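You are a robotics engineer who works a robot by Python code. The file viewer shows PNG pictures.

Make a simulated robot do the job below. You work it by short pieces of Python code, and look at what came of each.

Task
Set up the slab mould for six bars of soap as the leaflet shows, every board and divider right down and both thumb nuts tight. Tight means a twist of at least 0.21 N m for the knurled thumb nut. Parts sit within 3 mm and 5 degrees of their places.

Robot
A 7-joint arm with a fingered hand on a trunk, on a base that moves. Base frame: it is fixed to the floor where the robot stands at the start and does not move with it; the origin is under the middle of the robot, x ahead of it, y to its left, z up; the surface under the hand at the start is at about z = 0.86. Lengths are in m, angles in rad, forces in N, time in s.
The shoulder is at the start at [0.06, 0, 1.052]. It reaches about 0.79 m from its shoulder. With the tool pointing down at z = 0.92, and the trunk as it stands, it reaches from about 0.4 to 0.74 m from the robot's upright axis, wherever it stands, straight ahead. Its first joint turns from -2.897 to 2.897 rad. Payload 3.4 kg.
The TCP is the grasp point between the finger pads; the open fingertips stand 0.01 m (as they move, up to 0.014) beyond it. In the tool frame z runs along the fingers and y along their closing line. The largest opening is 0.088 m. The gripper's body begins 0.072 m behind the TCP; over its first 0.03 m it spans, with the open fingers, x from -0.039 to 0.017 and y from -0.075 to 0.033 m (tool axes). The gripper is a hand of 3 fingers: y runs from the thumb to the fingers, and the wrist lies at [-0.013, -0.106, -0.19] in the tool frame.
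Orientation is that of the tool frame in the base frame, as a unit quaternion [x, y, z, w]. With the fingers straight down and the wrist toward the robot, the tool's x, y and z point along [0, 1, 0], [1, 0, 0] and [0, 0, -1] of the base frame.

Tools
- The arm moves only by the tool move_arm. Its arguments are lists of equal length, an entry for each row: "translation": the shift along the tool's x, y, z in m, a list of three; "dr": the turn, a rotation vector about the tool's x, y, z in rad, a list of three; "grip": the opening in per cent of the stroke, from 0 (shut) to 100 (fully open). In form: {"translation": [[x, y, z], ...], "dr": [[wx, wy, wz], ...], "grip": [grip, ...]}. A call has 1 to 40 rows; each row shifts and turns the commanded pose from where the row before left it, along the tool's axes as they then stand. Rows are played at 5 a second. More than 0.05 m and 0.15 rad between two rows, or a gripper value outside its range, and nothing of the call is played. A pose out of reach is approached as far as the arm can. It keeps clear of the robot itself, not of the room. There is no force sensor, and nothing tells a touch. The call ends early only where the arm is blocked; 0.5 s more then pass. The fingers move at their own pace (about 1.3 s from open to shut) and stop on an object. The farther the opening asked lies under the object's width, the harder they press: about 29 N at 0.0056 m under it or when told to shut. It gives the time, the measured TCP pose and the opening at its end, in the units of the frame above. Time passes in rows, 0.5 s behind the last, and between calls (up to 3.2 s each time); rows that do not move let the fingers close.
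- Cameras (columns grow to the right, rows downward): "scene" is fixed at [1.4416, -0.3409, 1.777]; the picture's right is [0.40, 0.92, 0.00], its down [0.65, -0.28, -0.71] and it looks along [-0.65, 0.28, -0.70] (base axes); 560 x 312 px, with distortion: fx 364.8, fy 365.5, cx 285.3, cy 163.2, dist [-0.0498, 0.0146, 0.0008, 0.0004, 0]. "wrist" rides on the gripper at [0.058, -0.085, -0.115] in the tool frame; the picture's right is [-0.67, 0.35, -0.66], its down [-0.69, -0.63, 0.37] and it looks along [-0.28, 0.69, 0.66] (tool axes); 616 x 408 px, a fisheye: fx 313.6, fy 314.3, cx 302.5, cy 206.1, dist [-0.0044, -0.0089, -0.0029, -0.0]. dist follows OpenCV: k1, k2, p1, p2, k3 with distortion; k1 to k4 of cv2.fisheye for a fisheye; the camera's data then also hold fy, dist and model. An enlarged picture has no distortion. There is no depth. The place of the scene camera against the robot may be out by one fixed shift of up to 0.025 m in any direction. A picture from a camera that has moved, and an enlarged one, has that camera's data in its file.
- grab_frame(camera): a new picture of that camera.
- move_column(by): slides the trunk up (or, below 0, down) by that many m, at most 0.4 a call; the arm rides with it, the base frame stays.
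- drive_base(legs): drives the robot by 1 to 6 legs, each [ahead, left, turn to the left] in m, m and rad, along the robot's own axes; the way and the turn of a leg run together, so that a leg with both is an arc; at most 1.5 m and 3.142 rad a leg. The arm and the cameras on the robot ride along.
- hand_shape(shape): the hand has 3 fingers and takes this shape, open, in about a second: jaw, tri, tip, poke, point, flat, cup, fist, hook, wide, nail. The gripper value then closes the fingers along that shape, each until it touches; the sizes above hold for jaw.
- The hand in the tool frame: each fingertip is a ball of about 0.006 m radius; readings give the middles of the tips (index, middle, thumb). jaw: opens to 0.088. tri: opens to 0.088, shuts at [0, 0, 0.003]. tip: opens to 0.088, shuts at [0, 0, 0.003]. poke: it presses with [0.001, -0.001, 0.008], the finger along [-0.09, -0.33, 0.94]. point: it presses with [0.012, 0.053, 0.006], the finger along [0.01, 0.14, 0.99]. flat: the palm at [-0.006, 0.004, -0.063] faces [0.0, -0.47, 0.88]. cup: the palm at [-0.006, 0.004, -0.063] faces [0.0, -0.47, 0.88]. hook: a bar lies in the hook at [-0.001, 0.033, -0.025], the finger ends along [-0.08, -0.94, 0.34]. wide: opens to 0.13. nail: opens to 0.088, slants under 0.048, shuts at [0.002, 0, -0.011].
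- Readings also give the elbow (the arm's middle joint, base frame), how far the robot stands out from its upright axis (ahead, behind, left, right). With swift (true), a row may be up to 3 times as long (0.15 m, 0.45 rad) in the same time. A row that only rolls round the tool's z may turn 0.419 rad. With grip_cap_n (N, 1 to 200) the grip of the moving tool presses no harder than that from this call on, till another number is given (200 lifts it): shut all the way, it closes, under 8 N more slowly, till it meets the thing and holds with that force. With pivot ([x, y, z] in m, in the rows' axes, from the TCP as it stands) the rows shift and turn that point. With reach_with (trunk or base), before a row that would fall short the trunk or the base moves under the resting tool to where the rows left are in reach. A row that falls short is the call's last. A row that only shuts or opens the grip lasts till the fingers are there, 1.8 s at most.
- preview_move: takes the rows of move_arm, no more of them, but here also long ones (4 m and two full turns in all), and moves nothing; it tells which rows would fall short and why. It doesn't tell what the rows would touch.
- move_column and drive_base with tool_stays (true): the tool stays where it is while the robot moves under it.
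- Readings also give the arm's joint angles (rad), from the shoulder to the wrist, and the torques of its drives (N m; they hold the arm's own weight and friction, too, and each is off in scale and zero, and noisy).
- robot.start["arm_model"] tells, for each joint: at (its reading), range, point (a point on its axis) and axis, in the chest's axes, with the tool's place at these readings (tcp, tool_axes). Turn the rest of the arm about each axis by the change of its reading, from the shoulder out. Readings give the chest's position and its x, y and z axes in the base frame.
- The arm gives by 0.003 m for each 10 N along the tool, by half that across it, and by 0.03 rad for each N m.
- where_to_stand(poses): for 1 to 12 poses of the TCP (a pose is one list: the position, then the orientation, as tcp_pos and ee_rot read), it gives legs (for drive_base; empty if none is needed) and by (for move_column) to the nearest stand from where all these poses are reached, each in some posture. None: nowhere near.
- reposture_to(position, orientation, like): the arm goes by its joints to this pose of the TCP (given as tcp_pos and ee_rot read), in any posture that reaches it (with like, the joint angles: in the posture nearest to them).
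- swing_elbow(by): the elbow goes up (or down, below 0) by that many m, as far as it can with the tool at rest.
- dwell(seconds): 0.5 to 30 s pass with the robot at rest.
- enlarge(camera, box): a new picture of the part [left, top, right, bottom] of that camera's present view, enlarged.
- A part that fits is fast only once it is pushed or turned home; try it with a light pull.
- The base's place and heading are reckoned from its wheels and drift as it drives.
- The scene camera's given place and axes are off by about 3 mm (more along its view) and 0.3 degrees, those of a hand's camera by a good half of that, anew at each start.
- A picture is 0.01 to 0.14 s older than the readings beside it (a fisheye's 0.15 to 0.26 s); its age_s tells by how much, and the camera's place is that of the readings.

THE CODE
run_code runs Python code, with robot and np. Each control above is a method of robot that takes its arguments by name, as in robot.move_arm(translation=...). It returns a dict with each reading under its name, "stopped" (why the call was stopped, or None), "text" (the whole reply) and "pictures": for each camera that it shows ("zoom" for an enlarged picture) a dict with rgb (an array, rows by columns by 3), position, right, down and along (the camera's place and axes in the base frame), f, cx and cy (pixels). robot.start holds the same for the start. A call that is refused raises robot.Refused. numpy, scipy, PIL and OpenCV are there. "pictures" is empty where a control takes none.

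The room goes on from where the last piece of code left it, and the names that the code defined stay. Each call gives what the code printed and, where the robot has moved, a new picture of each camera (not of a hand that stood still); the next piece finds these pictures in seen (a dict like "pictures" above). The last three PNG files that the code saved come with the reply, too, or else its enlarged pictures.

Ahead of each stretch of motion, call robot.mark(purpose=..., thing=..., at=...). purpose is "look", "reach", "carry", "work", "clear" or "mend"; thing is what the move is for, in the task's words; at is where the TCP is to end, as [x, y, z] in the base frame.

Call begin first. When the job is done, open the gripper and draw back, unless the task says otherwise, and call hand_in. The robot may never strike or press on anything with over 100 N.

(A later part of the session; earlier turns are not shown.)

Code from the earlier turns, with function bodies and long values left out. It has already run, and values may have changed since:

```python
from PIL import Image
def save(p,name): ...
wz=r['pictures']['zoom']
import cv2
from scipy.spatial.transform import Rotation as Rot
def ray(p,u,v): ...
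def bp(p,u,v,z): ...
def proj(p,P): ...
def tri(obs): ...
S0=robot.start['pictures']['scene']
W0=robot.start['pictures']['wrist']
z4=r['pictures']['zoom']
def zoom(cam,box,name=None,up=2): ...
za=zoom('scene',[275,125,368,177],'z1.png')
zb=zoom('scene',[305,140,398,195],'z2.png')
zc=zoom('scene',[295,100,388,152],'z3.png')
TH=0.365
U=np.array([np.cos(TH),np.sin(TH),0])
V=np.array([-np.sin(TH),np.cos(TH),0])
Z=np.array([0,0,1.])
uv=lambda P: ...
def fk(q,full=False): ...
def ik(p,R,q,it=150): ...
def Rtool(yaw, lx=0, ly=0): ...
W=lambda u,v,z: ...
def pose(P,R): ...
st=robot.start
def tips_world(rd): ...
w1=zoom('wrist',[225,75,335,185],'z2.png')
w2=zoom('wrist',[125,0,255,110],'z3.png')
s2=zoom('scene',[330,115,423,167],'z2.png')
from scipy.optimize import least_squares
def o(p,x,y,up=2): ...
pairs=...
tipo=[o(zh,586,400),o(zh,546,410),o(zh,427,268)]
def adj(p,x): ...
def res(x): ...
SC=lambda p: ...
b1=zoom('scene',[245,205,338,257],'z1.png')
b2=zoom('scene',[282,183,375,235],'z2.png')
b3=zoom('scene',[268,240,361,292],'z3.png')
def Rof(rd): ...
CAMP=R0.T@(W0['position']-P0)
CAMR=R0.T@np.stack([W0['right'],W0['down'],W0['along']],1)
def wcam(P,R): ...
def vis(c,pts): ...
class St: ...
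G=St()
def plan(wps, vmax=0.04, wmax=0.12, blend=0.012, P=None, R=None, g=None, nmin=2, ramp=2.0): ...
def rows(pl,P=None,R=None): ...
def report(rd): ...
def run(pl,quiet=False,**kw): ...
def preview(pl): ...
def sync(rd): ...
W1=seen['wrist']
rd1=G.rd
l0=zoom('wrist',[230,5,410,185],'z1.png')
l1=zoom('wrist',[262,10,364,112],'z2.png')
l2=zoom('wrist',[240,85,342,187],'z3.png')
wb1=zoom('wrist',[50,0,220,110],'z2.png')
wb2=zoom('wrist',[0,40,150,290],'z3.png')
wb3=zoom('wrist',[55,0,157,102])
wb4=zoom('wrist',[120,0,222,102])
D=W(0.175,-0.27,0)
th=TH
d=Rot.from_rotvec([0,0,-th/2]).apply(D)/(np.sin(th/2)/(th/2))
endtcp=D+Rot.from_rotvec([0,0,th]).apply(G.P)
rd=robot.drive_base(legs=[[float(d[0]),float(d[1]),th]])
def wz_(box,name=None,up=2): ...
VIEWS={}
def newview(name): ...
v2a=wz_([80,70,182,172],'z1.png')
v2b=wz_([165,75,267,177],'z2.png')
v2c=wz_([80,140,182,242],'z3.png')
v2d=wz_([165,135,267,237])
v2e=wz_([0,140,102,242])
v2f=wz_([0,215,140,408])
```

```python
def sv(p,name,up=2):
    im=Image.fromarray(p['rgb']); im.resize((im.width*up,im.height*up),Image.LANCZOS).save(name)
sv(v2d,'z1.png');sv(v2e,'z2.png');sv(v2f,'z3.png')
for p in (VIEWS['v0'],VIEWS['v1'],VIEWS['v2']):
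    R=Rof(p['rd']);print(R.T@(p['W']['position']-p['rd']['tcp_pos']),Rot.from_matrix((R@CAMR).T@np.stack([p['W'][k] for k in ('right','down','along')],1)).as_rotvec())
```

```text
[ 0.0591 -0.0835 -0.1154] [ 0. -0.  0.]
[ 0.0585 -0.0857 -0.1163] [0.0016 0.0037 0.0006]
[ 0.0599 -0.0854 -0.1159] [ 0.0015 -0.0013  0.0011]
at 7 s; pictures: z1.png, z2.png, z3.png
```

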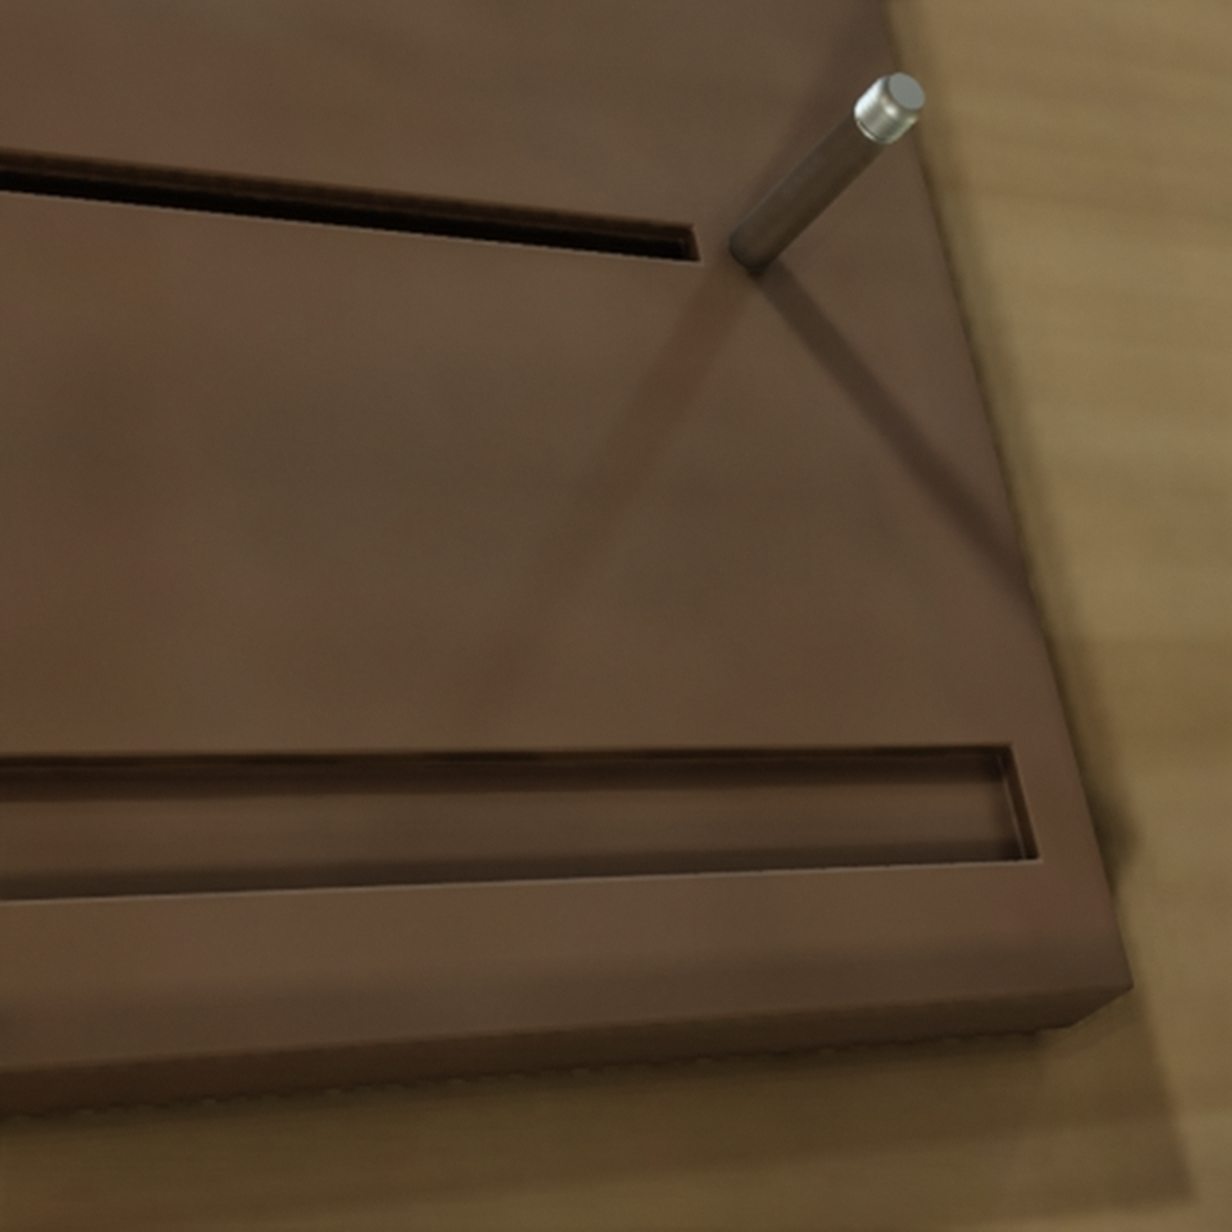

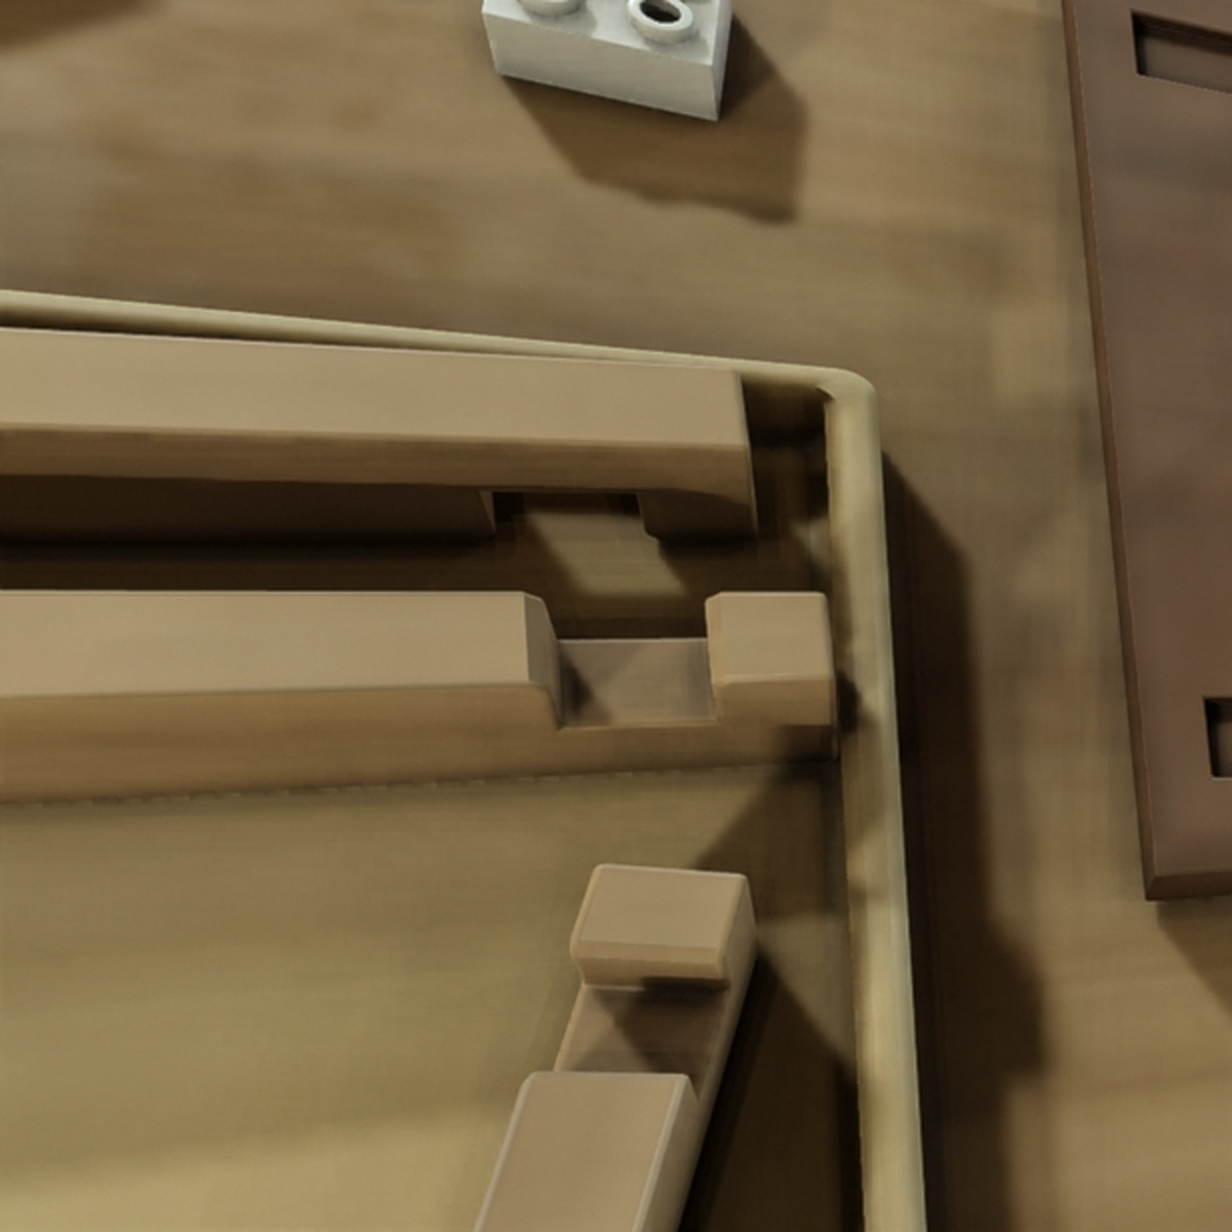

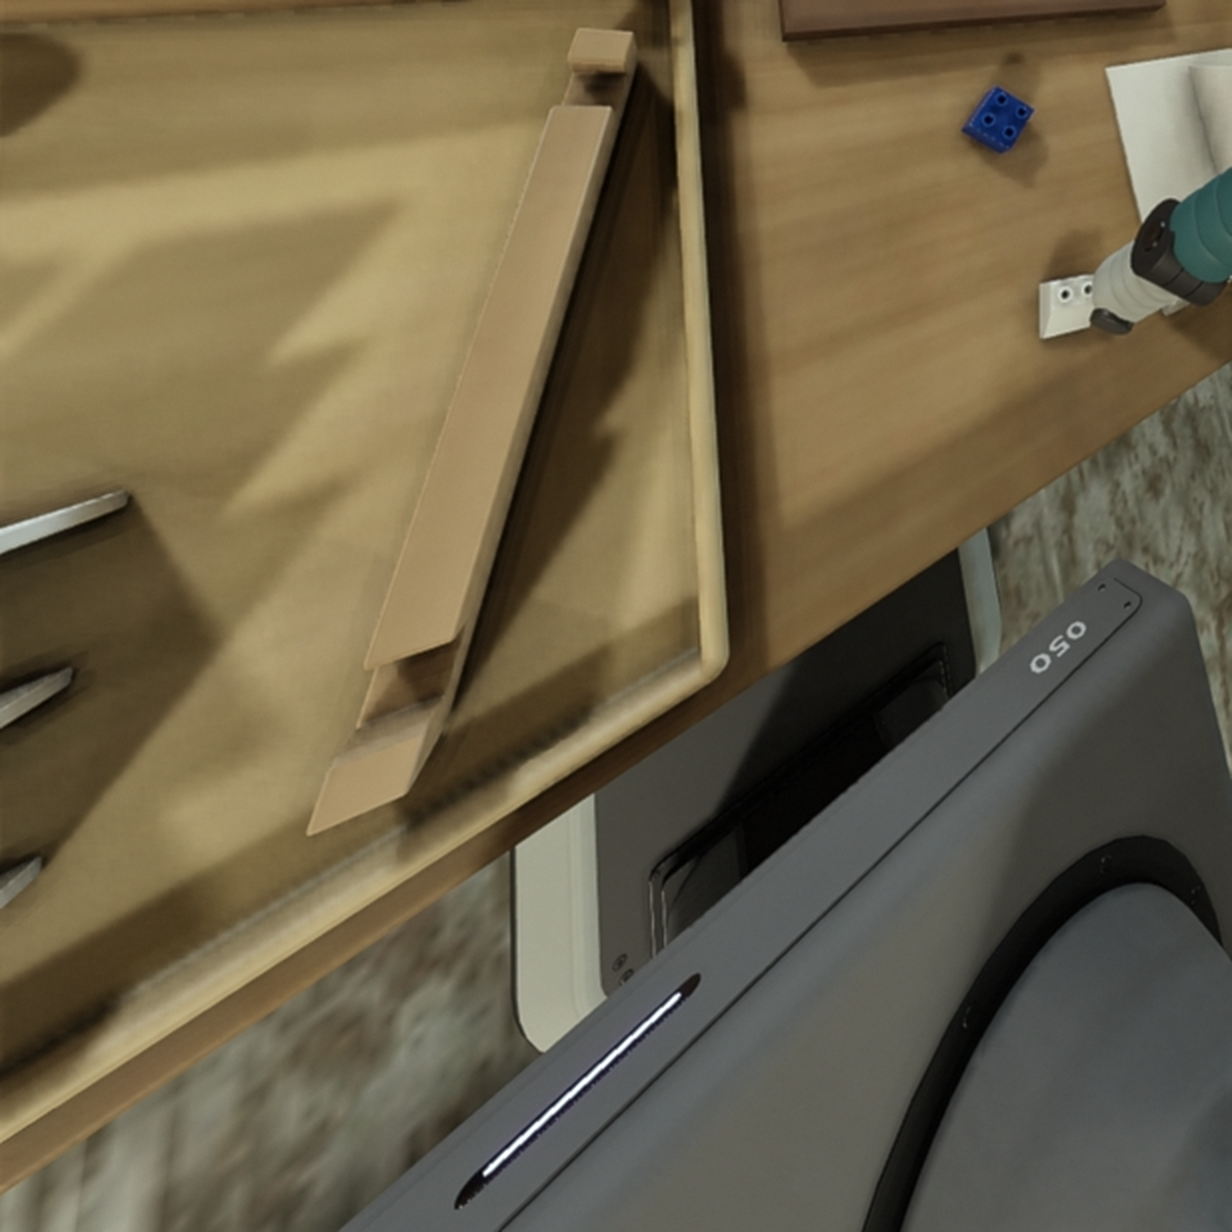

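```python
PAR={};PRI={}
def addp(n,v,s):
    PAR[n]=np.array(v,float).ravel().copy();PRI[n]=(np.array(v,float).ravel().copy(),np.broadcast_to(np.array(s,float),np.array(v,float).ravel().shape).copy())
addp('scene',np.zeros(6),[.015]*3+[.005]*3);addp('odo',np.zeros(3),[.015,.015,.03]);addp('mount',np.zeros(6),[.0015]*3+[.0025]*3)
for v in ('v0','v1','v2'): addp(v,np.zeros(6),[.0006]*3+[.0015]*3)
UVM=np.stack([U,V,Z],1)
def camfix(p,par=None):
    par=PAR if par is None else par
    v=p.get('view');C=np.stack([p['right'],p['down'],p['along']],1);pos=np.array(p['position'],float)
    if v is None:
        x=par['scene'];C=Rot.from_rotvec(x[3:]).as_matrix()@C;pos=pos+x[:3]
    else:
        Wv=VIEWS[v]['W'];Rt=np.stack([Wv['right'],Wv['down'],Wv['along']],1)@CAMR.T
        m=par['mount'];x=par[v]
        C=Rot.from_rotvec(x[3:]).as_matrix()@Rot.from_rotvec(Rt@m[3:]).as_matrix()@C;pos=pos+Rt@m[:3]+x[:3]
    if v in (None,'v0','v1'):
        d=par['odo'];Rz=Rot.from_rotvec([0,0,d[2]]).as_matrix();c0=np.array([0.264,-0.188,0])
        C=Rz@C;pos=Rz@(pos-c0)+c0+np.array([d[0],d[1],0])
    q=dict(p);q['position']=pos;q['right'],q['down'],q['along']=C.T;return q
def objT(n,par=None):
    par=PAR if par is None else par
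    x=par[n];R=UVM@Rot.from_rotvec([0,0,x[3]]).as_matrix()
    if len(x)>4: R=R@Rot.from_rotvec([x[4],x[5],0]).as_matrix()
    return UVM@x[:3],R
addp('base',[0.816,-0.354,0.886,0],[.05,.05,.02,.1]);addp('bd',[0.123,0.133,0.018,0.093,0.01,0.12,0.0033,0.089,0.0966,0.047],0.01)
addp('A',[0.58,-0.13,0.913,-0.3],[.05,.05,.02,.5]);addp('B',[0.725,-0.05,0.913,1.57],[.05,.05,.02,.5]);addp('C',[0.774,-0.045,0.909,1.57],[.05,.05,.02,.5]);addp('D',[0.68,0.15,0.909,0],[.05,.05,.02,.5])
addp('sd',[0.12,0.008,0.044],0.01);addp('ed',[0.116,0.008,0.04],0.01)
for n,u in (('d1',0.47),('d2',0.51),('L',0.555)): addp(n,[u,0.04,0.925,1.57],[.05,.05,.02,.5])
addp('cd',[0.083,0.002,0.05],0.01);addp('ld',[0.088,0.002,0.055],0.01)
DIM={'A':'sd','B':'sd','C':'ed','D':'ed','d1':'cd','d2':'cd','L':'ld'}
def local(n,k,par):
    if n=='base':
        A,B,Tb,gc,gw,gl,cw,cl,sb,sh=par['bd'];t=k[0]
        if t=='c': return np.array([k[1]*A,k[2]*B,k[3]*Tb])
        if t=='g': return np.array([k[1]*(gc+k[2]*gw),k[3]*gl,0])
        if t=='m': return np.array([k[1]*cw,k[2]*cl,0])
        if t=='s': return np.array([0,k[1]*sb,sh])
    if k[0]=='abs': return np.array(k[1:],float)
    return np.array(k)*par[DIM[n.split('@')[0]]]
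def point(n,k,par=None):
    par=PAR if par is None else par
    if k is None: return UVM@par[n]
    t,R=objT(n,par);return t+R@local(n,k,par)
OBS=[]
def ob(p,n,*items,s=1.0):
    for k,x,y in items: OBS.append((p,n,k,(x+.5)/2-.5,(y+.5)/2-.5,s))
ob(v2a,'base',(('c',1,1,0),218,229),(('c',1,1,-1),206,300),(('g',1,1,1),309,346),(('g',1,-1,1),320,441),(('s',1),608,731),(('m',1,1),612,877),(('m',-1,1),617,911))
ob(v2b,'base',(('c',1,-1,0),808,371),(('g',1,1,-1),780,454),(('g',1,-1,-1),801,548),(('m',1,-1),725,927),(('m',-1,-1),733,965),(('s',-1),925,804))
ob(v2c,'base',(('c',-1,1,0),223,999),(('c',-1,1,-1),206,1041),(('g',-1,-1,1),301,703),(('g',-1,1,1),315,838),(('m',1,1),526,175),(('m',-1,1),531,212))
ob(v2d,'base',(('c',-1,-1,0),1134,987),(('c',-1,-1,-1),1070,1027),(('g',-1,-1,-1),1012,742),(('g',-1,1,-1),1042,860),(('m',1,-1),694,223),(('m',-1,-1),701,263),(('s',-1),905,91))
ob(b1,'base',(('c',-1,-1,0),20,317),(('g',-1,1,-1),109,343),(('g',-1,-1,-1),159,387),(('m',-1,-1),490,511),(('m',1,-1),507,525),(('s',-1),470,426))
ob(b2,'base',(('c',-1,1,0),319,17),(('g',-1,1,1),346,80),(('g',-1,-1,1),397,117),(('m',-1,1),537,357),(('m',1,1),553,371),(('s',1),583,230),(('g',1,-1,1),885,481),(('g',1,1,1),944,524),(('c',1,1,0),1039,550),(('c',1,1,-1),1031,590))
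ob(b3,'base',(('g',1,-1,-1),372,417),(('g',1,1,-1),433,473),(('c',1,-1,0),469,570),(('c',1,-1,-1),465,609))
ob(wb1,'base',(('c',1,1,0),120,269),(('c',-1,1,0),551,932),(('c',-1,-1,0),1182,905),(('c',1,-1,0),917,477),(('g',1,1,1),207,338),(('g',1,-1,1),241,390),(('g',1,1,-1),920,508),(('g',1,-1,-1),939,543),(('g',-1,-1,1),526,826),(('g',-1,1,1),557,875),(('g',-1,-1,-1),1122,836),(('g',-1,1,-1),1142,868),(('s',1),480,497),(('s',-1),1016,600))
ob(v2f,'A',((1,1,0),577,29),((1,-1,0),633,32),((-1,1,0),307,835),((-1,-1,0),407,794))
ob(v2e,'A',((1,1,0),599,864),((1,-1,0),746,875))
ob(za,'A',((-1,1,0),133,40),((-1,-1,0),88,60),((1,1,0),588,509),((1,-1,0),537,533))
ob(zb,'A',((1,1,-1),237,408),((1,-1,-1),196,430),s=2)
ob(wb1,'A',((1,1,0),218,876),((1,-1,0),312,885))
ob(v2e,'B',((-1,-1,0),824,592),((-1,1,0),833,677));ob(zb,'B',((-1,1,0),270,420),((-1,-1,0),314,448),((1,1,0),753,18),((1,-1,0),798,45))
ob(s2,'B',((1,1,0),464,322),((1,-1,0),509,346));ob(w1,'B',((1,1,0),819,804),((1,-1,0),824,732),((1,1,-1),666,926))
ob(v2e,'C',((-1,-1,0),739,371),((-1,1,0),748,446));ob(zb,'C',((-1,1,0),418,501),((-1,-1,0),466,529),((1,1,0),857,91),((1,-1,0),905,117),((0,0,0),674,297))
ob(w1,'C',((1,1,0),826,641),((1,-1,0),827,574),((1,1,-1),689,755))
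ob(s2,'D',((1,1,0),850,319),((1,-1,0),820,343),((0,0,0),521,155));ob(zc,'D',((-1,1,0),665,163),((-1,-1,0),636,181),((-1,-1,-1),623,274));ob(w1,'D',((1,1,0),432,187),((1,-1,0),514,247),((0,0,0),354,715))
ob(zc,'d1',((-1,1,0),38,270),((-1,-1,0),47,275),((1,1,0),384,57),((1,-1,0),393,62),((-1,-1,-1),46,398))
ob(zc,'d2',((-1,1,0),137,332),((-1,-1,0),146,337),((1,1,0),483,112),((1,-1,0),492,117),((-1,-1,-1),145,461))
ob(zc,'L',((-1,1,0),231,391),((-1,-1,0),240,397),((1,1,0),596,154),((1,-1,0),605,159),((-1,-1,-1),235,532))
ob(wz,'L',((1,0,0),461,589),s=2);ob(wz,'d2',((1,0,0),443,711),s=2);ob(wz,'d1',((1,0,0),419,839),s=2)
addp('n1',[0.66,0.087,0.893],0.05);addp('n2',[0.668,0.008,0.893],[.05,.05,.02])
ob(s2,'n1',(None,338,259));ob(w1,'n1',(None,619,1076));ob(s2,'n2',(None,199,391))
for i,(a,b) in enumerate(pairs[:6]):
    addp('k%d'%i,uv(tri([(SC(a[0]),*a[1:]),b])[0]),0.05);OBS.append((a[0],'k%d'%i,None,a[1],a[2],1.));OBS.append((b[0],'k%d'%i,None,b[1],b[2],1.))
EXTRA=[lambda p:[(p['A'][2]-p['B'][2])/1e-4,(p['C'][2]-p['D'][2])/1e-4,(p['n1'][2]-p['n2'][2])/1e-4,(p['d1'][2]-p['d2'][2])/1e-4,(p['A'][2]-p['sd'][2]-p['C'][2]+p['ed'][2])/2e-4,(p['A'][2]-p['sd'][2]-p['L'][2]+p['ld'][2])/1e-3,(p['d1'][2]-p['cd'][2]-p['L'][2]+p['ld'][2])/2e-4]]
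for i,(t,P) in enumerate(zip(tipo,tips_world(st))):
    EXTRA.append(lambda p,t=t,P=P:list((proj(adj(t[0],p['scene']),P)[0]-t[1:])/3))
def resid(par,obs,extra,free):
    cams={};r=[]
    for p,n,k,x,y,s in obs:
        if id(p) not in cams: cams[id(p)]=camfix(p,par)
        r+=list((proj(cams[id(p)],point(n,k,par))[0]-(x,y))/s)
    for f in extra: r+=f(par)
    for n in free: r+=list((par[n]-PRI[n][0])/PRI[n][1])
    return np.array(r)
def solve(free=None,obs=None,extra=None,show=2.5):
    free=list(PAR) if free is None else free;obs=OBS if obs is None else obs;extra=EXTRA if extra is None else extra
    ix=np.cumsum([0]+[len(PAR[n]) for n in free])
    def un(x):
        par=dict(PAR)
        for i,n in enumerate(free): par[n]=x[ix[i]:ix[i+1]]
        return par
    s=least_squares(lambda x:resid(un(x),obs,extra,free),np.concatenate([PAR[n] for n in free]),x_scale=1e-3,loss='soft_l1',f_scale=2.0,max_nfev=25)
    PAR.update({k:v.copy() for k,v in un(s.x).items()});e=s.fun[:2*len(obs)].reshape(-1,2)
    print('rms',np.sqrt((e**2).mean()))
    for ee,ob_ in zip(e,obs):
        if np.linalg.norm(ee)>show: print('  big',ob_[0].get('view'),ob_[1:3],ee)
    try:
        sd=np.sqrt(np.diag(np.linalg.inv(s.jac.T@s.jac)));G.sd={n:sd[ix[i]:ix[i+1]] for i,n in enumerate(free)}
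    except Exception: pass
import time;t=time.time();solve();print(time.time()-t)
for n in PAR: print(n,PAR[n],'+-',G.sd[n])
```

```text
rms 0.6733015987426064
15.313881158828735
scene [-0.0099 -0.0119  0.0076  0.0011  0.0007 -0.002 ] +- [0.0054 0.005  0.0036 0.0014 0.0015 0.0033]
odo [-0.0018  0.0045 -0.0106] +- [0.0041 0.0053 0.0159]
mount [-0.0014 -0.0033  0.0007  0.002  -0.0007  0.008 ] +- [0.0011 0.0016 0.0012 0.0014 0.0013 0.0035]
v0 [ 0.0006  0.0007  0.0003 -0.0004 -0.0032  0.003 ] +- [0.0007 0.0007 0.0006 0.0014 0.0017 0.002 ]
v1 [-0.0005 -0.0005 -0.      0.0006  0.0004  0.0004] +- [0.0006 0.0007 0.0005 0.0013 0.0012 0.0014]
v2 [-0.0018  0.0003 -0.0004  0.0013  0.0019 -0.0219] +- [0.0014 0.0006 0.0006 0.0013 0.0013 0.016 ]
base [ 0.8097 -0.3563  0.8854 -0.0153] +- [0.0039 0.0044 0.0017 0.016 ]
bd [0.1232 0.1332 0.0183 0.0925 0.0096 0.1221 0.0032 0.0881 0.0969 0.0475] +- [0.0006 0.0006 0.0003 0.0004 0.0001 0.0005 0.0001 0.0004 0.0004 0.0003]
A [ 0.5703 -0.1266  0.913  -0.2348] +- [0.002  0.0017 0.0016 0.0161]
B [ 0.7295 -0.0537  0.913   1.5874] +- [0.0028 0.0032 0.0016 0.0161]
C [ 0.7744 -0.0491  0.909   1.616 ] +- [0.0029 0.0038 0.0016 0.0161]
D [ 0.6824  0.1501  0.909  -0.0078] +- [0.0055 0.0028 0.0016 0.0162]
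sd [0.1213 0.0085 0.0419] +- [0.0005 0.0001 0.0004]
ed [0.1167 0.0082 0.038 ] +- [0.0005 0.0001 0.0004]
d1 [0.472  0.0424 0.9214 1.5626] +- [0.0039 0.0024 0.0015 0.0167]
d2 [0.5154 0.0419 0.9214 1.5628] +- [0.0039 0.002  0.0015 0.0167]
L [0.559  0.0412 0.926  1.5629] +- [0.0039 0.0019 0.0016 0.0168]
cd [0.083  0.0021 0.05  ] +- [0.0005 0.0003 0.0007]
ld [0.0874 0.002  0.0545] +- [0.0006 0.0004 0.0008]
n1 [0.662  0.0853 0.8926] +- [0.0045 0.0025 0.0016]
n2 [0.6696 0.0056 0.8926] +- [0.0035 0.0026 0.0016]
k0 [0.7368 0.3752 0.8652] +- [0.009  0.0038 0.0018]
k1 [0.7209 0.2775 0.865 ] +- [0.0074 0.0035 0.0018]
k2 [0.8781 0.3534 0.8643] +- [0.0087 0.0057 0.0019]
k3 [0.9494 0.3414 0.8654] +- [0.0086 0.0068 0.0019]
k4 [0.933  0.2419 0.8648] +- [0.007  0.0064 0.0019]
k5 [0.8615 0.2538 0.865 ] +- [0.0072 0.0053 0.0018]
at 7 s; pictures: none, as the robot has not moved
```

```python
def resid(par,obs,extra,free):
    grp={};T={}
    pts=np.zeros((len(obs),3))
    for i,(p,n,k,x,y,s) in enumerate(obs):
        grp.setdefault(id(p),(p,[]))[1].append(i)
        if k is None: pts[i]=UVM@par[n]
        else:
            if n not in T: T[n]=objT(n,par)
            pts[i]=T[n][0]+T[n][1]@local(n,k,par)
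    e=np.zeros((len(obs),2));xy=np.array([o_[3:6] for o_ in obs],float)
    for p,ii in grp.values(): e[ii]=(proj(camfix(p,par),pts[ii])-xy[ii,:2])/xy[ii,2:3]
    r=list(e.ravel())
    for f in extra: r+=f(par)
    for n in free: r+=list((par[n]-PRI[n][0])/PRI[n][1])
    return np.array(r)
def solve(free=None,obs=None,extra=None,show=2.5,it=5):
    free=list(PAR) if free is None else free;obs=OBS if obs is None else obs;extra=EXTRA if extra is None else extra
    ix=np.cumsum([0]+[len(PAR[n]) for n in free])
    def un(x):
        par=dict(PAR)
        for i,n in enumerate(free): par[n]=x[ix[i]:ix[i+1]]
        return par
    x=np.concatenate([PAR[n] for n in free]);f=lambda x:resid(un(x),obs,extra,free);m=2*len(obs)
    for k in range(it):
        r=f(x);J=np.stack([(f(x+1e-6*np.eye(len(x))[i])-r)/1e-6 for i in range(len(x))],1)
        w=np.ones(len(r))
        if k>0: w[:m]=1/np.sqrt(np.maximum(1,abs(r[:m])/2))
        dx=np.linalg.lstsq(J*w[:,None],-r*w,rcond=None)[0];x=x+dx
        if abs(dx).max()<2e-5:break
    r=f(x);PAR.update({k:v.copy() for k,v in un(x).items()});e=r[:m].reshape(-1,2)
    print('rms',np.sqrt((e**2).mean()),'rest chi2',(r[m:]**2).sum())
    for ee,ob_ in zip(e,obs):
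        if np.linalg.norm(ee)>show: print('  big',ob_[0].get('view'),ob_[1:3],ee)
    sd=np.sqrt(np.diag(np.linalg.inv(J.T@J)));G.sd={n:sd[ix[i]:ix[i+1]] for i,n in enumerate(free)}
def showp(ns=None):
    for n in (ns or PAR): print(n,PAR[n],'+-',G.sd.get(n))
t=time.time();solve();print(time.time()-t);showp()
```

```text
rms 0.529671354237488 rest chi2 7.202691638711043
0.9798300266265869
scene [ 0.0043 -0.0071  0.0137 -0.0009  0.0009  0.0053] +- [0.0047 0.0036 0.0032 0.0013 0.0014 0.0022]
odo [ 0.0042 -0.0042  0.0119] +- [0.0015 0.0015 0.0021]
mount [-0.0013  0.0001  0.0001  0.0014  0.0015  0.0004] +- [0.001  0.0011 0.0011 0.0012 0.0012 0.0021]
v0 [ 0.0001 -0.0001  0.     -0.0003 -0.0009 -0.0002] +- [0.0006 0.0006 0.0006 0.0013 0.0012 0.0013]
v1 [-0.0002 -0.      0.0001  0.0012  0.0002  0.0001] +- [0.0006 0.0006 0.0005 0.0013 0.0011 0.0013]
v2 [-0.      0.     -0.0002  0.0004  0.0003 -0.0001] +- [0.0006 0.0006 0.0005 0.0012 0.0011 0.0015]
base [ 0.8219 -0.3539  0.8845  0.0138] +- [0.0018 0.0017 0.0015 0.0026]
bd [0.1242 0.1341 0.0184 0.0932 0.0097 0.1229 0.0033 0.0887 0.0975 0.0477] +- [0.0005 0.0005 0.0003 0.0004 0.0001 0.0005 0.0001 0.0003 0.0004 0.0003]
A [ 0.574  -0.1301  0.912  -0.2017] +- [0.0013 0.0013 0.0014 0.0028]
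B [ 0.7321 -0.0518  0.912   1.6182] +- [0.0016 0.0015 0.0014 0.0031]
C [ 0.777  -0.0458  0.908   1.6493] +- [0.0017 0.0015 0.0014 0.0032]
D [0.6788 0.1517 0.908  0.0149] +- [0.0017 0.0017 0.0014 0.0036]
sd [0.122  0.0085 0.0421] +- [0.0005 0.0001 0.0004]
ed [0.1175 0.0082 0.0381] +- [0.0004 0.0001 0.0004]
d1 [0.4702 0.0373 0.9206 1.5809] +- [0.0014 0.0016 0.0014 0.0052]
d2 [0.5139 0.038  0.9206 1.5819] +- [0.0014 0.0016 0.0014 0.0051]
L [0.5578 0.0387 0.9249 1.5785] +- [0.0015 0.0016 0.0015 0.005 ]
cd [0.0831 0.0022 0.051 ] +- [0.0004 0.0003 0.0006]
ld [0.0873 0.0022 0.0553] +- [0.0005 0.0003 0.0008]
n1 [0.6603 0.0861 0.8915] +- [0.0017 0.0016 0.0015]
n2 [0.6702 0.006  0.8915] +- [0.0017 0.0017 0.0015]
k0 [0.7274 0.3786 0.8647] +- [0.0022 0.0023 0.0016]
k1 [0.7142 0.2802 0.8642] +- [0.002  0.0021 0.0016]
k2 [0.87   0.3606 0.8634] +- [0.0025 0.0025 0.0017]
k3 [0.942  0.3506 0.8644] +- [0.0026 0.0025 0.0017]
k4 [0.9283 0.2504 0.8636] +- [0.0024 0.0023 0.0017]
k5 [0.8562 0.2603 0.8639] +- [0.0023 0.0022 0.0016]
at 7 s; pictures: none, as the robot has not moved
```

```python
CH=np.array(G.rd['chest position']);CR=np.array(G.rd['chest axes']).T
CR=Rot.from_matrix(CR).as_matrix()
LEAF=np.array([W(0.608+0.006,v,1.13)+s*(W(0.459,0,0.866)-W(0.608,0,1.13)) for v in np.linspace(-0.423,-0.7,15) for s in np.linspace(0,1,12)])
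def segd(a,b,P):
    t=np.clip((P-a)@(b-a)/((b-a)@(b-a)),0,1);return np.linalg.norm(a+t[:,None]*(b-a)-P,axis=1).min()
def armpts(q):
    p,R,ax,pt=fk(q,True);f=lambda x:CH+CR@x
    return f(pt[1]),f(pt[3]),f(pt[4]),f(pt[5]),f(pt[6]),f(p),CR@R
def clear(q):
    s,e,e2,w,fl,p,R=armpts(q)
    return min(segd(s,e,LEAF),segd(e,e2,LEAF),segd(e2,w,LEAF),segd(w,p,LEAF)),np.linalg.norm(LEAF-(p+R@CAMP),axis=1).min()
def sim(pl,q=None,every=0):
    q=np.array(G.rd['joint angles']) if q is None else q;worst=0;cl=1;cc=1;ext=0
    for i,(p,R,g) in enumerate(pl):
        q,e=ik(CR.T@(p-CH),CR.T@R,q);worst=max(worst,e);c=clear(q);cl=min(cl,c[0]);cc=min(cc,c[1]);a=armpts(q);ext=max(ext,np.linalg.norm(a[3]-a[0]))
        if every and i%every==0: print(i,q.round(2),round(e,4),np.round(c,3))
    print('rows',len(pl),'q',q.round(2),'err %.4f clear %.3f cam %.3f ext %.3f'%(worst,cl,cc,ext));return q
def RT(yaw,lx=0,ly=0): return Rtool(TH+yaw,lx,ly)
def wrist(P,R): return uv(P+R@np.array([-0.013,-0.106,-0.19]))
for lx,ly in ((0.1,0),(-0.1,0),(0,0.2)): print(lx,ly,wrist(W(0,0,0),RT(0,lx,ly)))
yA=PAR['A'][3]-np.pi/2;PA=W(*PAR['A'][:2],0.905)
pl=plan([(PA+0.045*Z,RT(yA),42)]);q=sim(pl)
yb=PAR['base'][3];Pn=point('base',('abs',-0.0932,0,0.031))
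q=sim(plan([(PA,None,None),(PA+0.07*Z,None,None),(Pn+0.04*Z,RT(yb),None),(Pn,None,None)],P=PA+0.045*Z,R=RT(yA)),q)
RB=RT(PAR['B'][3]-np.pi/2,-0.09,-0.25);PB=W(*PAR['B'][:2],0.905);Pf=point('base',('abs',0.0932,0,0.031))
q=sim(plan([(Pn+0.06*Z,None,None),(PB+0.05*Z,RB,None),(PB,None,None)],P=Pn,R=RT(yb)),q)
for lx,ly in ((-0.09,-0.25),(-0.09,0.25),(-0.12,0),(-0.09,0)):
    print(lx,ly);sim(plan([(PB+0.09*Z,None,None),(Pf+0.06*Z,RT(yb,lx,ly),None),(Pf,None,None)],P=PB,R=RB),q)
print(robot.preview_move(**rows(pl))['text'])
```

```text
0.1 0 [-0.0865 -0.013   0.1996]
-0.1 0 [-0.1244 -0.013   0.1785]
0 0.2 [-0.106  -0.0505  0.1836]
rows 10 q [-0.79  0.55 -0.25  1.74 -0.32  1.36  2.5 ] err 0.0000 clear 0.156 cam 0.295 ext 0.423
rows 21 q [ 0.7   0.59  0.49  1.87 -0.45  0.12  0.07] err 0.0001 clear 0.054 cam 0.145 ext 0.422
rows 13 q [-0.77  0.75 -0.28  1.63 -1.01  0.46  1.39] err 0.0001 clear 0.054 cam 0.142 ext 0.444
-0.09 -0.25
rows 15 q [ 0.2   1.18  0.18  0.78 -0.56  0.47  0.16] err 0.0001 clear 0.112 cam 0.271 ext 0.555
-0.09 0.25
rows 15 q [ 0.44  1.43  0.72  0.42 -0.27  0.72 -0.31] err 0.0001 clear 0.032 cam 0.232 ext 0.573
-0.12 0
rows 15 q [ 0.4   1.23  0.48  0.76 -0.43  0.47 -0.07] err 0.0001 clear 0.063 cam 0.249 ext 0.556
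-0.09 0
rows 15 q [ 0.37  1.26  0.46  0.68 -0.4   0.53 -0.1 ] err 0.0001 clear 0.066 cam 0.250 ext 0.561
every row is in reach
fingertips at the last pose, as now bent (base frame): [[0.595, 0.037, 0.948], [0.581, 0.034, 0.947], [0.574, 0.134, 0.95]]
at 7 s; pictures: scene, wrist
```

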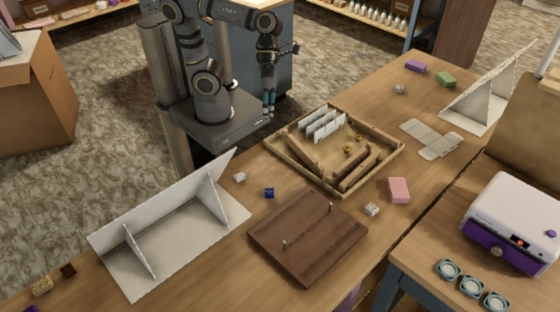

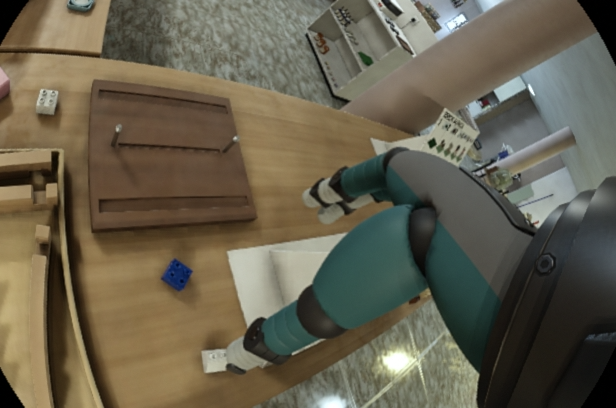

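```python
addp('leaf',[0.61,-0.426,1.128],0.05);ob(l0,'leaf',(None,416,149));OBS.append((z4,'leaf',None,397,30,1.));solve();showp(['leaf'])
LEAF=np.array([W(PAR['leaf'][0],v,PAR['leaf'][2])+s*(W(0.459,0,0.866)-W(0.608,0,1.13)) for v in np.linspace(PAR['leaf'][1],-0.7,15) for s in np.linspace(0,1,12)])
LY=-0.33
RA=RT(yA,0,LY);PA=W(*PAR['A'][:2],0.904)
pl=plan([(PA+0.045*Z,RA,42)]);q=sim(pl)
sim(plan([(PA,None,None),(PA+0.075*Z,None,None),(Pn+0.05*Z,RT(yb,0,LY),None),(Pn,None,None)],P=PA+0.045*Z,R=RA),q,every=3)
robot.mark(purpose='reach',thing='first notched side board',at=[float(a) for a in PA])
rd=run(pl);sim([pl[-1]],np.array(rd['joint angles']))
```

```text
rms 0.5285290064771307 rest chi2 7.0079276619599264
leaf [ 0.6127 -0.4288  1.1266] +- [0.0017 0.0022 0.0013]
rows 11 q [-0.71  0.72 -0.3   1.49 -0.13  1.59  2.15] err 0.0000 clear 0.161 cam 0.301 ext 0.467
0 [-0.71  0.73 -0.3   1.5  -0.13  1.57  2.15] 0.0001 [0.304 0.378]
3 [-0.71  0.69 -0.31  1.49 -0.15  1.61  2.13] 0.0 [0.3   0.374]
6 [-0.69  0.61 -0.32  1.57 -0.35  1.48  1.88] 0.0 [0.266 0.364]
9 [-0.65  0.53 -0.33  1.71 -0.54  1.22  1.64] 0.0 [0.233 0.342]
12 [-0.58  0.45 -0.36  1.85 -0.73  0.91  1.41] 0.0 [0.208 0.305]
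15 [-0.45  0.4  -0.38  1.94 -0.88  0.57  1.14] 0.0 [0.182 0.254]
18 [-0.16  0.4  -0.28  1.94 -0.85  0.23  0.7 ] 0.0 [0.132 0.192]
21 [-0.24  0.56 -0.43  1.93 -0.9   0.03  0.75] 0.0001 [0.123 0.187]
rows 22 q [-0.24  0.56 -0.43  1.93 -0.9   0.03  0.75] err 0.0001 clear 0.122 cam 0.183 ext 0.467
t 9.9 stopped None uvz [ 0.5739 -0.128   0.9482] err mm(uvz) [-0.0804  2.0283 -0.8   ] rot err [-0.     -0.0035  0.001 ] gap 0.0325
  q [-0.695, 0.719, -0.279, 1.487, -0.141, 1.59, 2.161] tau [-0.11, -10.8, -1.21, -3.36, -0.31, 0.28, 0.04] elbow [ 0.3938 -0.1456  1.2809] chest z 1.1067
rows 1 q [-0.7   0.71 -0.28  1.49 -0.14  1.59  2.16] err 0.0000 clear 0.304 cam 0.377 ext 0.467
at 10 s; pictures: scene, wrist
```

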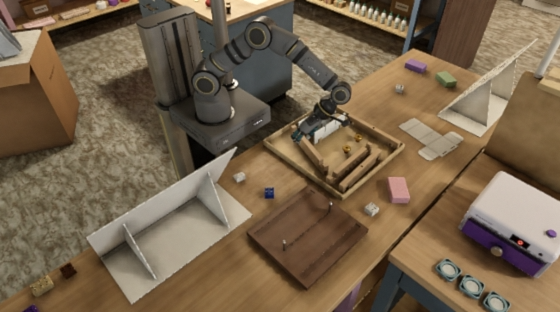

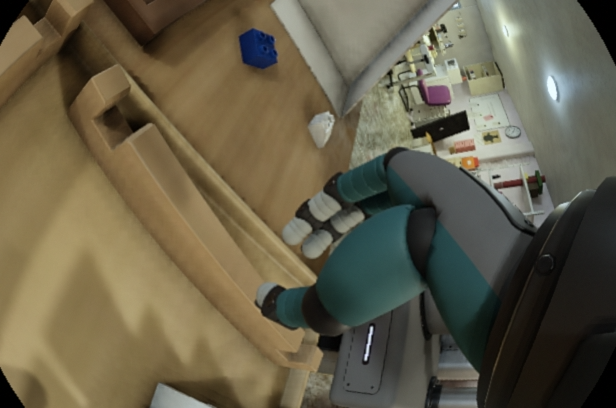

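```python
def newview(name,s=(.0006,.0015)):
    G.view=name;VIEWS[name]=dict(rd=G.rd,W=seen['wrist'],P=G.P.copy(),R=G.R.copy());addp(name,np.zeros(6),[s[0]]*3+[s[1]]*3)
def campose(name=None,par=None):
    name=name or G.view;Wv=dict(VIEWS[name]['W']);Wv['view']=name;return camfix(Wv,par)
CAMP0=np.array([0.0585,-0.085,-0.1155])
def toolpose(name=None):
    # tool pose implied by the corrected camera
    c=campose(name);m=PAR['mount'];R=np.stack([c['right'],c['down'],c['along']],1)@(Rot.from_rotvec(m[3:]).as_matrix()@CAMR).T
    return c['position']-R@(CAMP0+m[:3]),R
def box_edges(n):
    E=[]
    if n=='base':
        for z in (0,-1):
            c=[('c',1,1,z),('c',1,-1,z),('c',-1,-1,z),('c',-1,1,z)];E+=list(zip(c,c[1:]+c[:1]))
        for s in (1,-1):
            c=[('g',s,1,1),('g',s,1,-1),('g',s,-1,-1),('g',s,-1,1)];E+=list(zip(c,c[1:]+c[:1]))
            E.append((('s',s),('abs',0,s*PAR['bd'][8],0)))
        c=[('m',1,1),('m',1,-1),('m',-1,-1),('m',-1,1)];E+=list(zip(c,c[1:]+c[:1]))
    else:
        for z in (0,-1):
            c=[(1,1,z),(1,-1,z),(-1,-1,z),(-1,1,z)];E+=list(zip(c,c[1:]+c[:1]))
        E+=[((a,b,0),(a,b,-1)) for a in (1,-1) for b in (1,-1)]
    return [(point(n,a),point(n,b)) for a,b in E]
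def overlay(p,name,objs=(),pts=(),up=2,segs=()):
    im=np.array(Image.fromarray(p['rgb']).resize((p['rgb'].shape[1]*up,p['rgb'].shape[0]*up),Image.LANCZOS));c=camfix(p)
    cols=[(0,255,255),(255,0,255),(0,255,0),(255,255,0),(255,0,0),(80,120,255)]
    for j,E in enumerate([box_edges(n) for n in objs]+[list(segs)]):
        for a,b in E:
            n=max(2,int(np.linalg.norm(b-a)/0.0015));P=a+np.linspace(0,1,n)[:,None]*(b-a)
            P=P[(P-c['position'])@c['along']>0.01]
            if len(P)==0: continue
            for x,y in (proj(c,P)+.5)*up-.5:
                if 0<=x<im.shape[1]-1 and 0<=y<im.shape[0]-1: im[int(round(y)),int(round(x))]=cols[j%6];im[int(round(y)),min(im.shape[1]-1,int(round(x))+1)]=cols[j%6]
    for P in pts:
        x,y=(proj(c,P)[0]+.5)*up-.5;rr=0.006/((P-c['position'])@c['along'])*c['f']*up
        cv2.circle(im,(int(x),int(y)),int(rr),(255,0,0),1)
    Image.fromarray(im).save(name)
def szoom(P,w=93,name=None):
    x,y=proj(camfix(S0),P)[0];h=w*312/560
    l=int(np.clip(x-w/2,0,560-w));t=int(np.clip(y-h/2,0,312-h));return zoom('scene',[l,t,l+w,t+int(round(h))],name)
def wzoom(P,w=102,name=None):
    x,y=proj(campose(),P)[0];l=int(np.clip(x-w/2,0,616-w));t=int(np.clip(y-w/2,0,408-w));return wz_([l,t,l+w,t+w],name)
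def tipsT(P,R): return P+np.array(G.rd['fingertips'])@R.T
newview('v3');print(G.rd['fingertips']);Pt,Rt=toolpose();print(uv(Pt),uv(Pt-G.P))
v3a=wz_([60,50,230,220]);v3b=wz_([215,190,385,390]);s3a=szoom(G.P-0.01*Z)
overlay(v3a,'z1.png',['A']);overlay(v3b,'z2.png',['A'],tipsT(Pt,Rt));overlay(s3a,'z3.png',['A'],tipsT(Pt,Rt))
```

```text
[[0.0044, 0.0238, 0.0024], [-0.0093, 0.0235, 0.0032], [-0.0003, -0.0228, 0.0024]]
[ 0.5748 -0.1276  0.9465] [ 0.0008  0.0024 -0.0025]
at 10 s; pictures: z1.png, z2.png, z3.png
```

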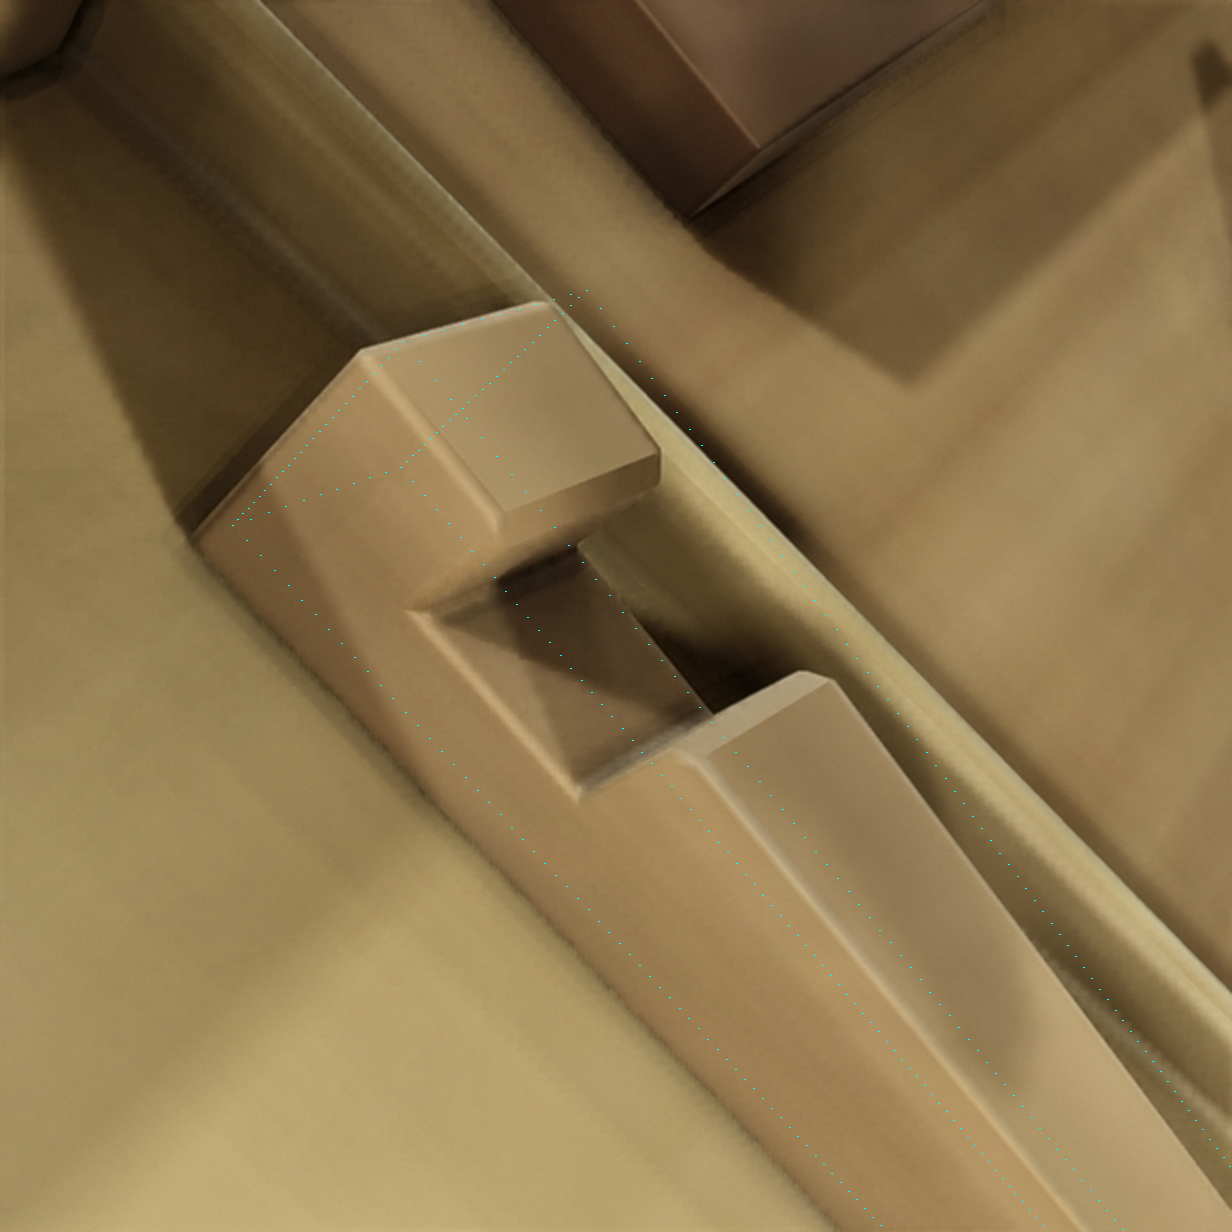

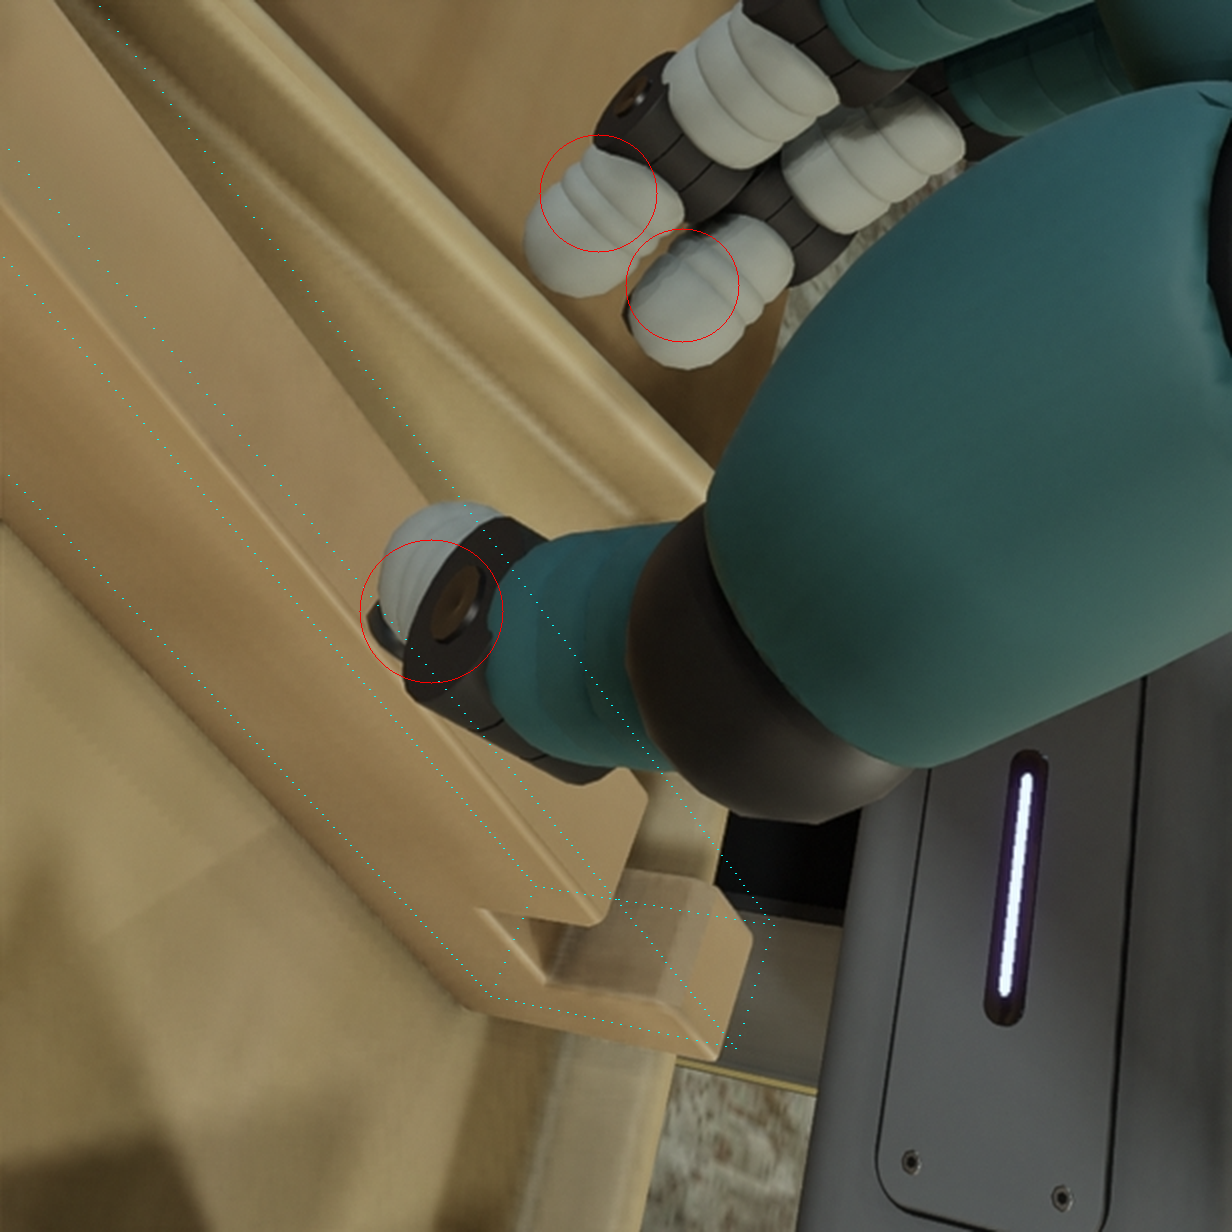

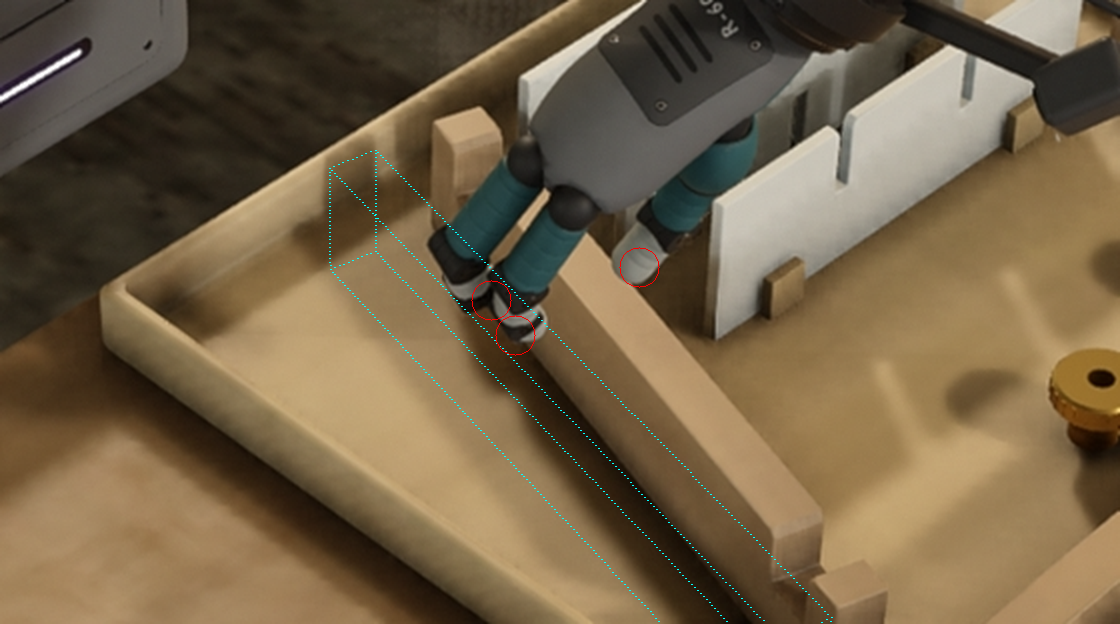

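```python
print({k:v for k,v in s3a.items() if k!='rgb'});print({k:v for k,v in za.items() if k!='rgb'});print({k:v for k,v in seen['scene'].items() if k!='rgb'})
za2=zoom('scene',[275,125,368,177]);print({k:v for k,v in za2.items() if k!='rgb'})
overlay(za,'z1.png',['A']);overlay(za2,'z2.png',['A'],tipsT(Pt,Rt))
d=np.abs(seen['scene']['rgb'].astype(int)-S0['rgb']).clip(0,80)*3
Image.fromarray(d.astype(np.uint8)).resize((1120,624)).save('z3.png')
```

```text
{'position': array([ 1.4414, -0.341 ,  1.777 ]), 'right': array([0.3969, 0.9179, 0.    ]), 'down': array([ 0.6468, -0.2797, -0.7095]), 'along': array([-0.6512,  0.2816, -0.7047]), 'f': 2183.0, 'cx': 182.9, 'cy': 282.8, 'age_s': 0.075}
{'position': array([ 1.4416, -0.3409,  1.777 ]), 'right': array([0.3969, 0.9179, 0.    ]), 'down': array([ 0.6468, -0.2797, -0.7095]), 'along': array([-0.6512,  0.2816, -0.7047]), 'f': 2183.0, 'cx': 62.6, 'cy': 229.1, 'age_s': 0.055}
{'position': array([ 1.4414, -0.341 ,  1.777 ]), 'right': array([0.3969, 0.9179, 0.    ]), 'down': array([ 0.6468, -0.2797, -0.7095]), 'along': array([-0.6512,  0.2816, -0.7047]), 'f': 364.8, 'cx': 285.3, 'cy': 163.2, 'fy': 365.5, 'dist': array([-0.0498,  0.0146,  0.0008,  0.0004,  0.    ]), 'model': 'radial', 'age_s': 0.075}
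{'position': array([ 1.4414, -0.341 ,  1.777 ]), 'right': array([0.3969, 0.9179, 0.    ]), 'down': array([ 0.6468, -0.2797, -0.7095]), 'along': array([-0.6512,  0.2816, -0.7047]), 'f': 2183.0, 'cx': 62.6, 'cy': 229.1, 'age_s': 0.075}
at 10 s; pictures: z1.png, z2.png, z3.png
```

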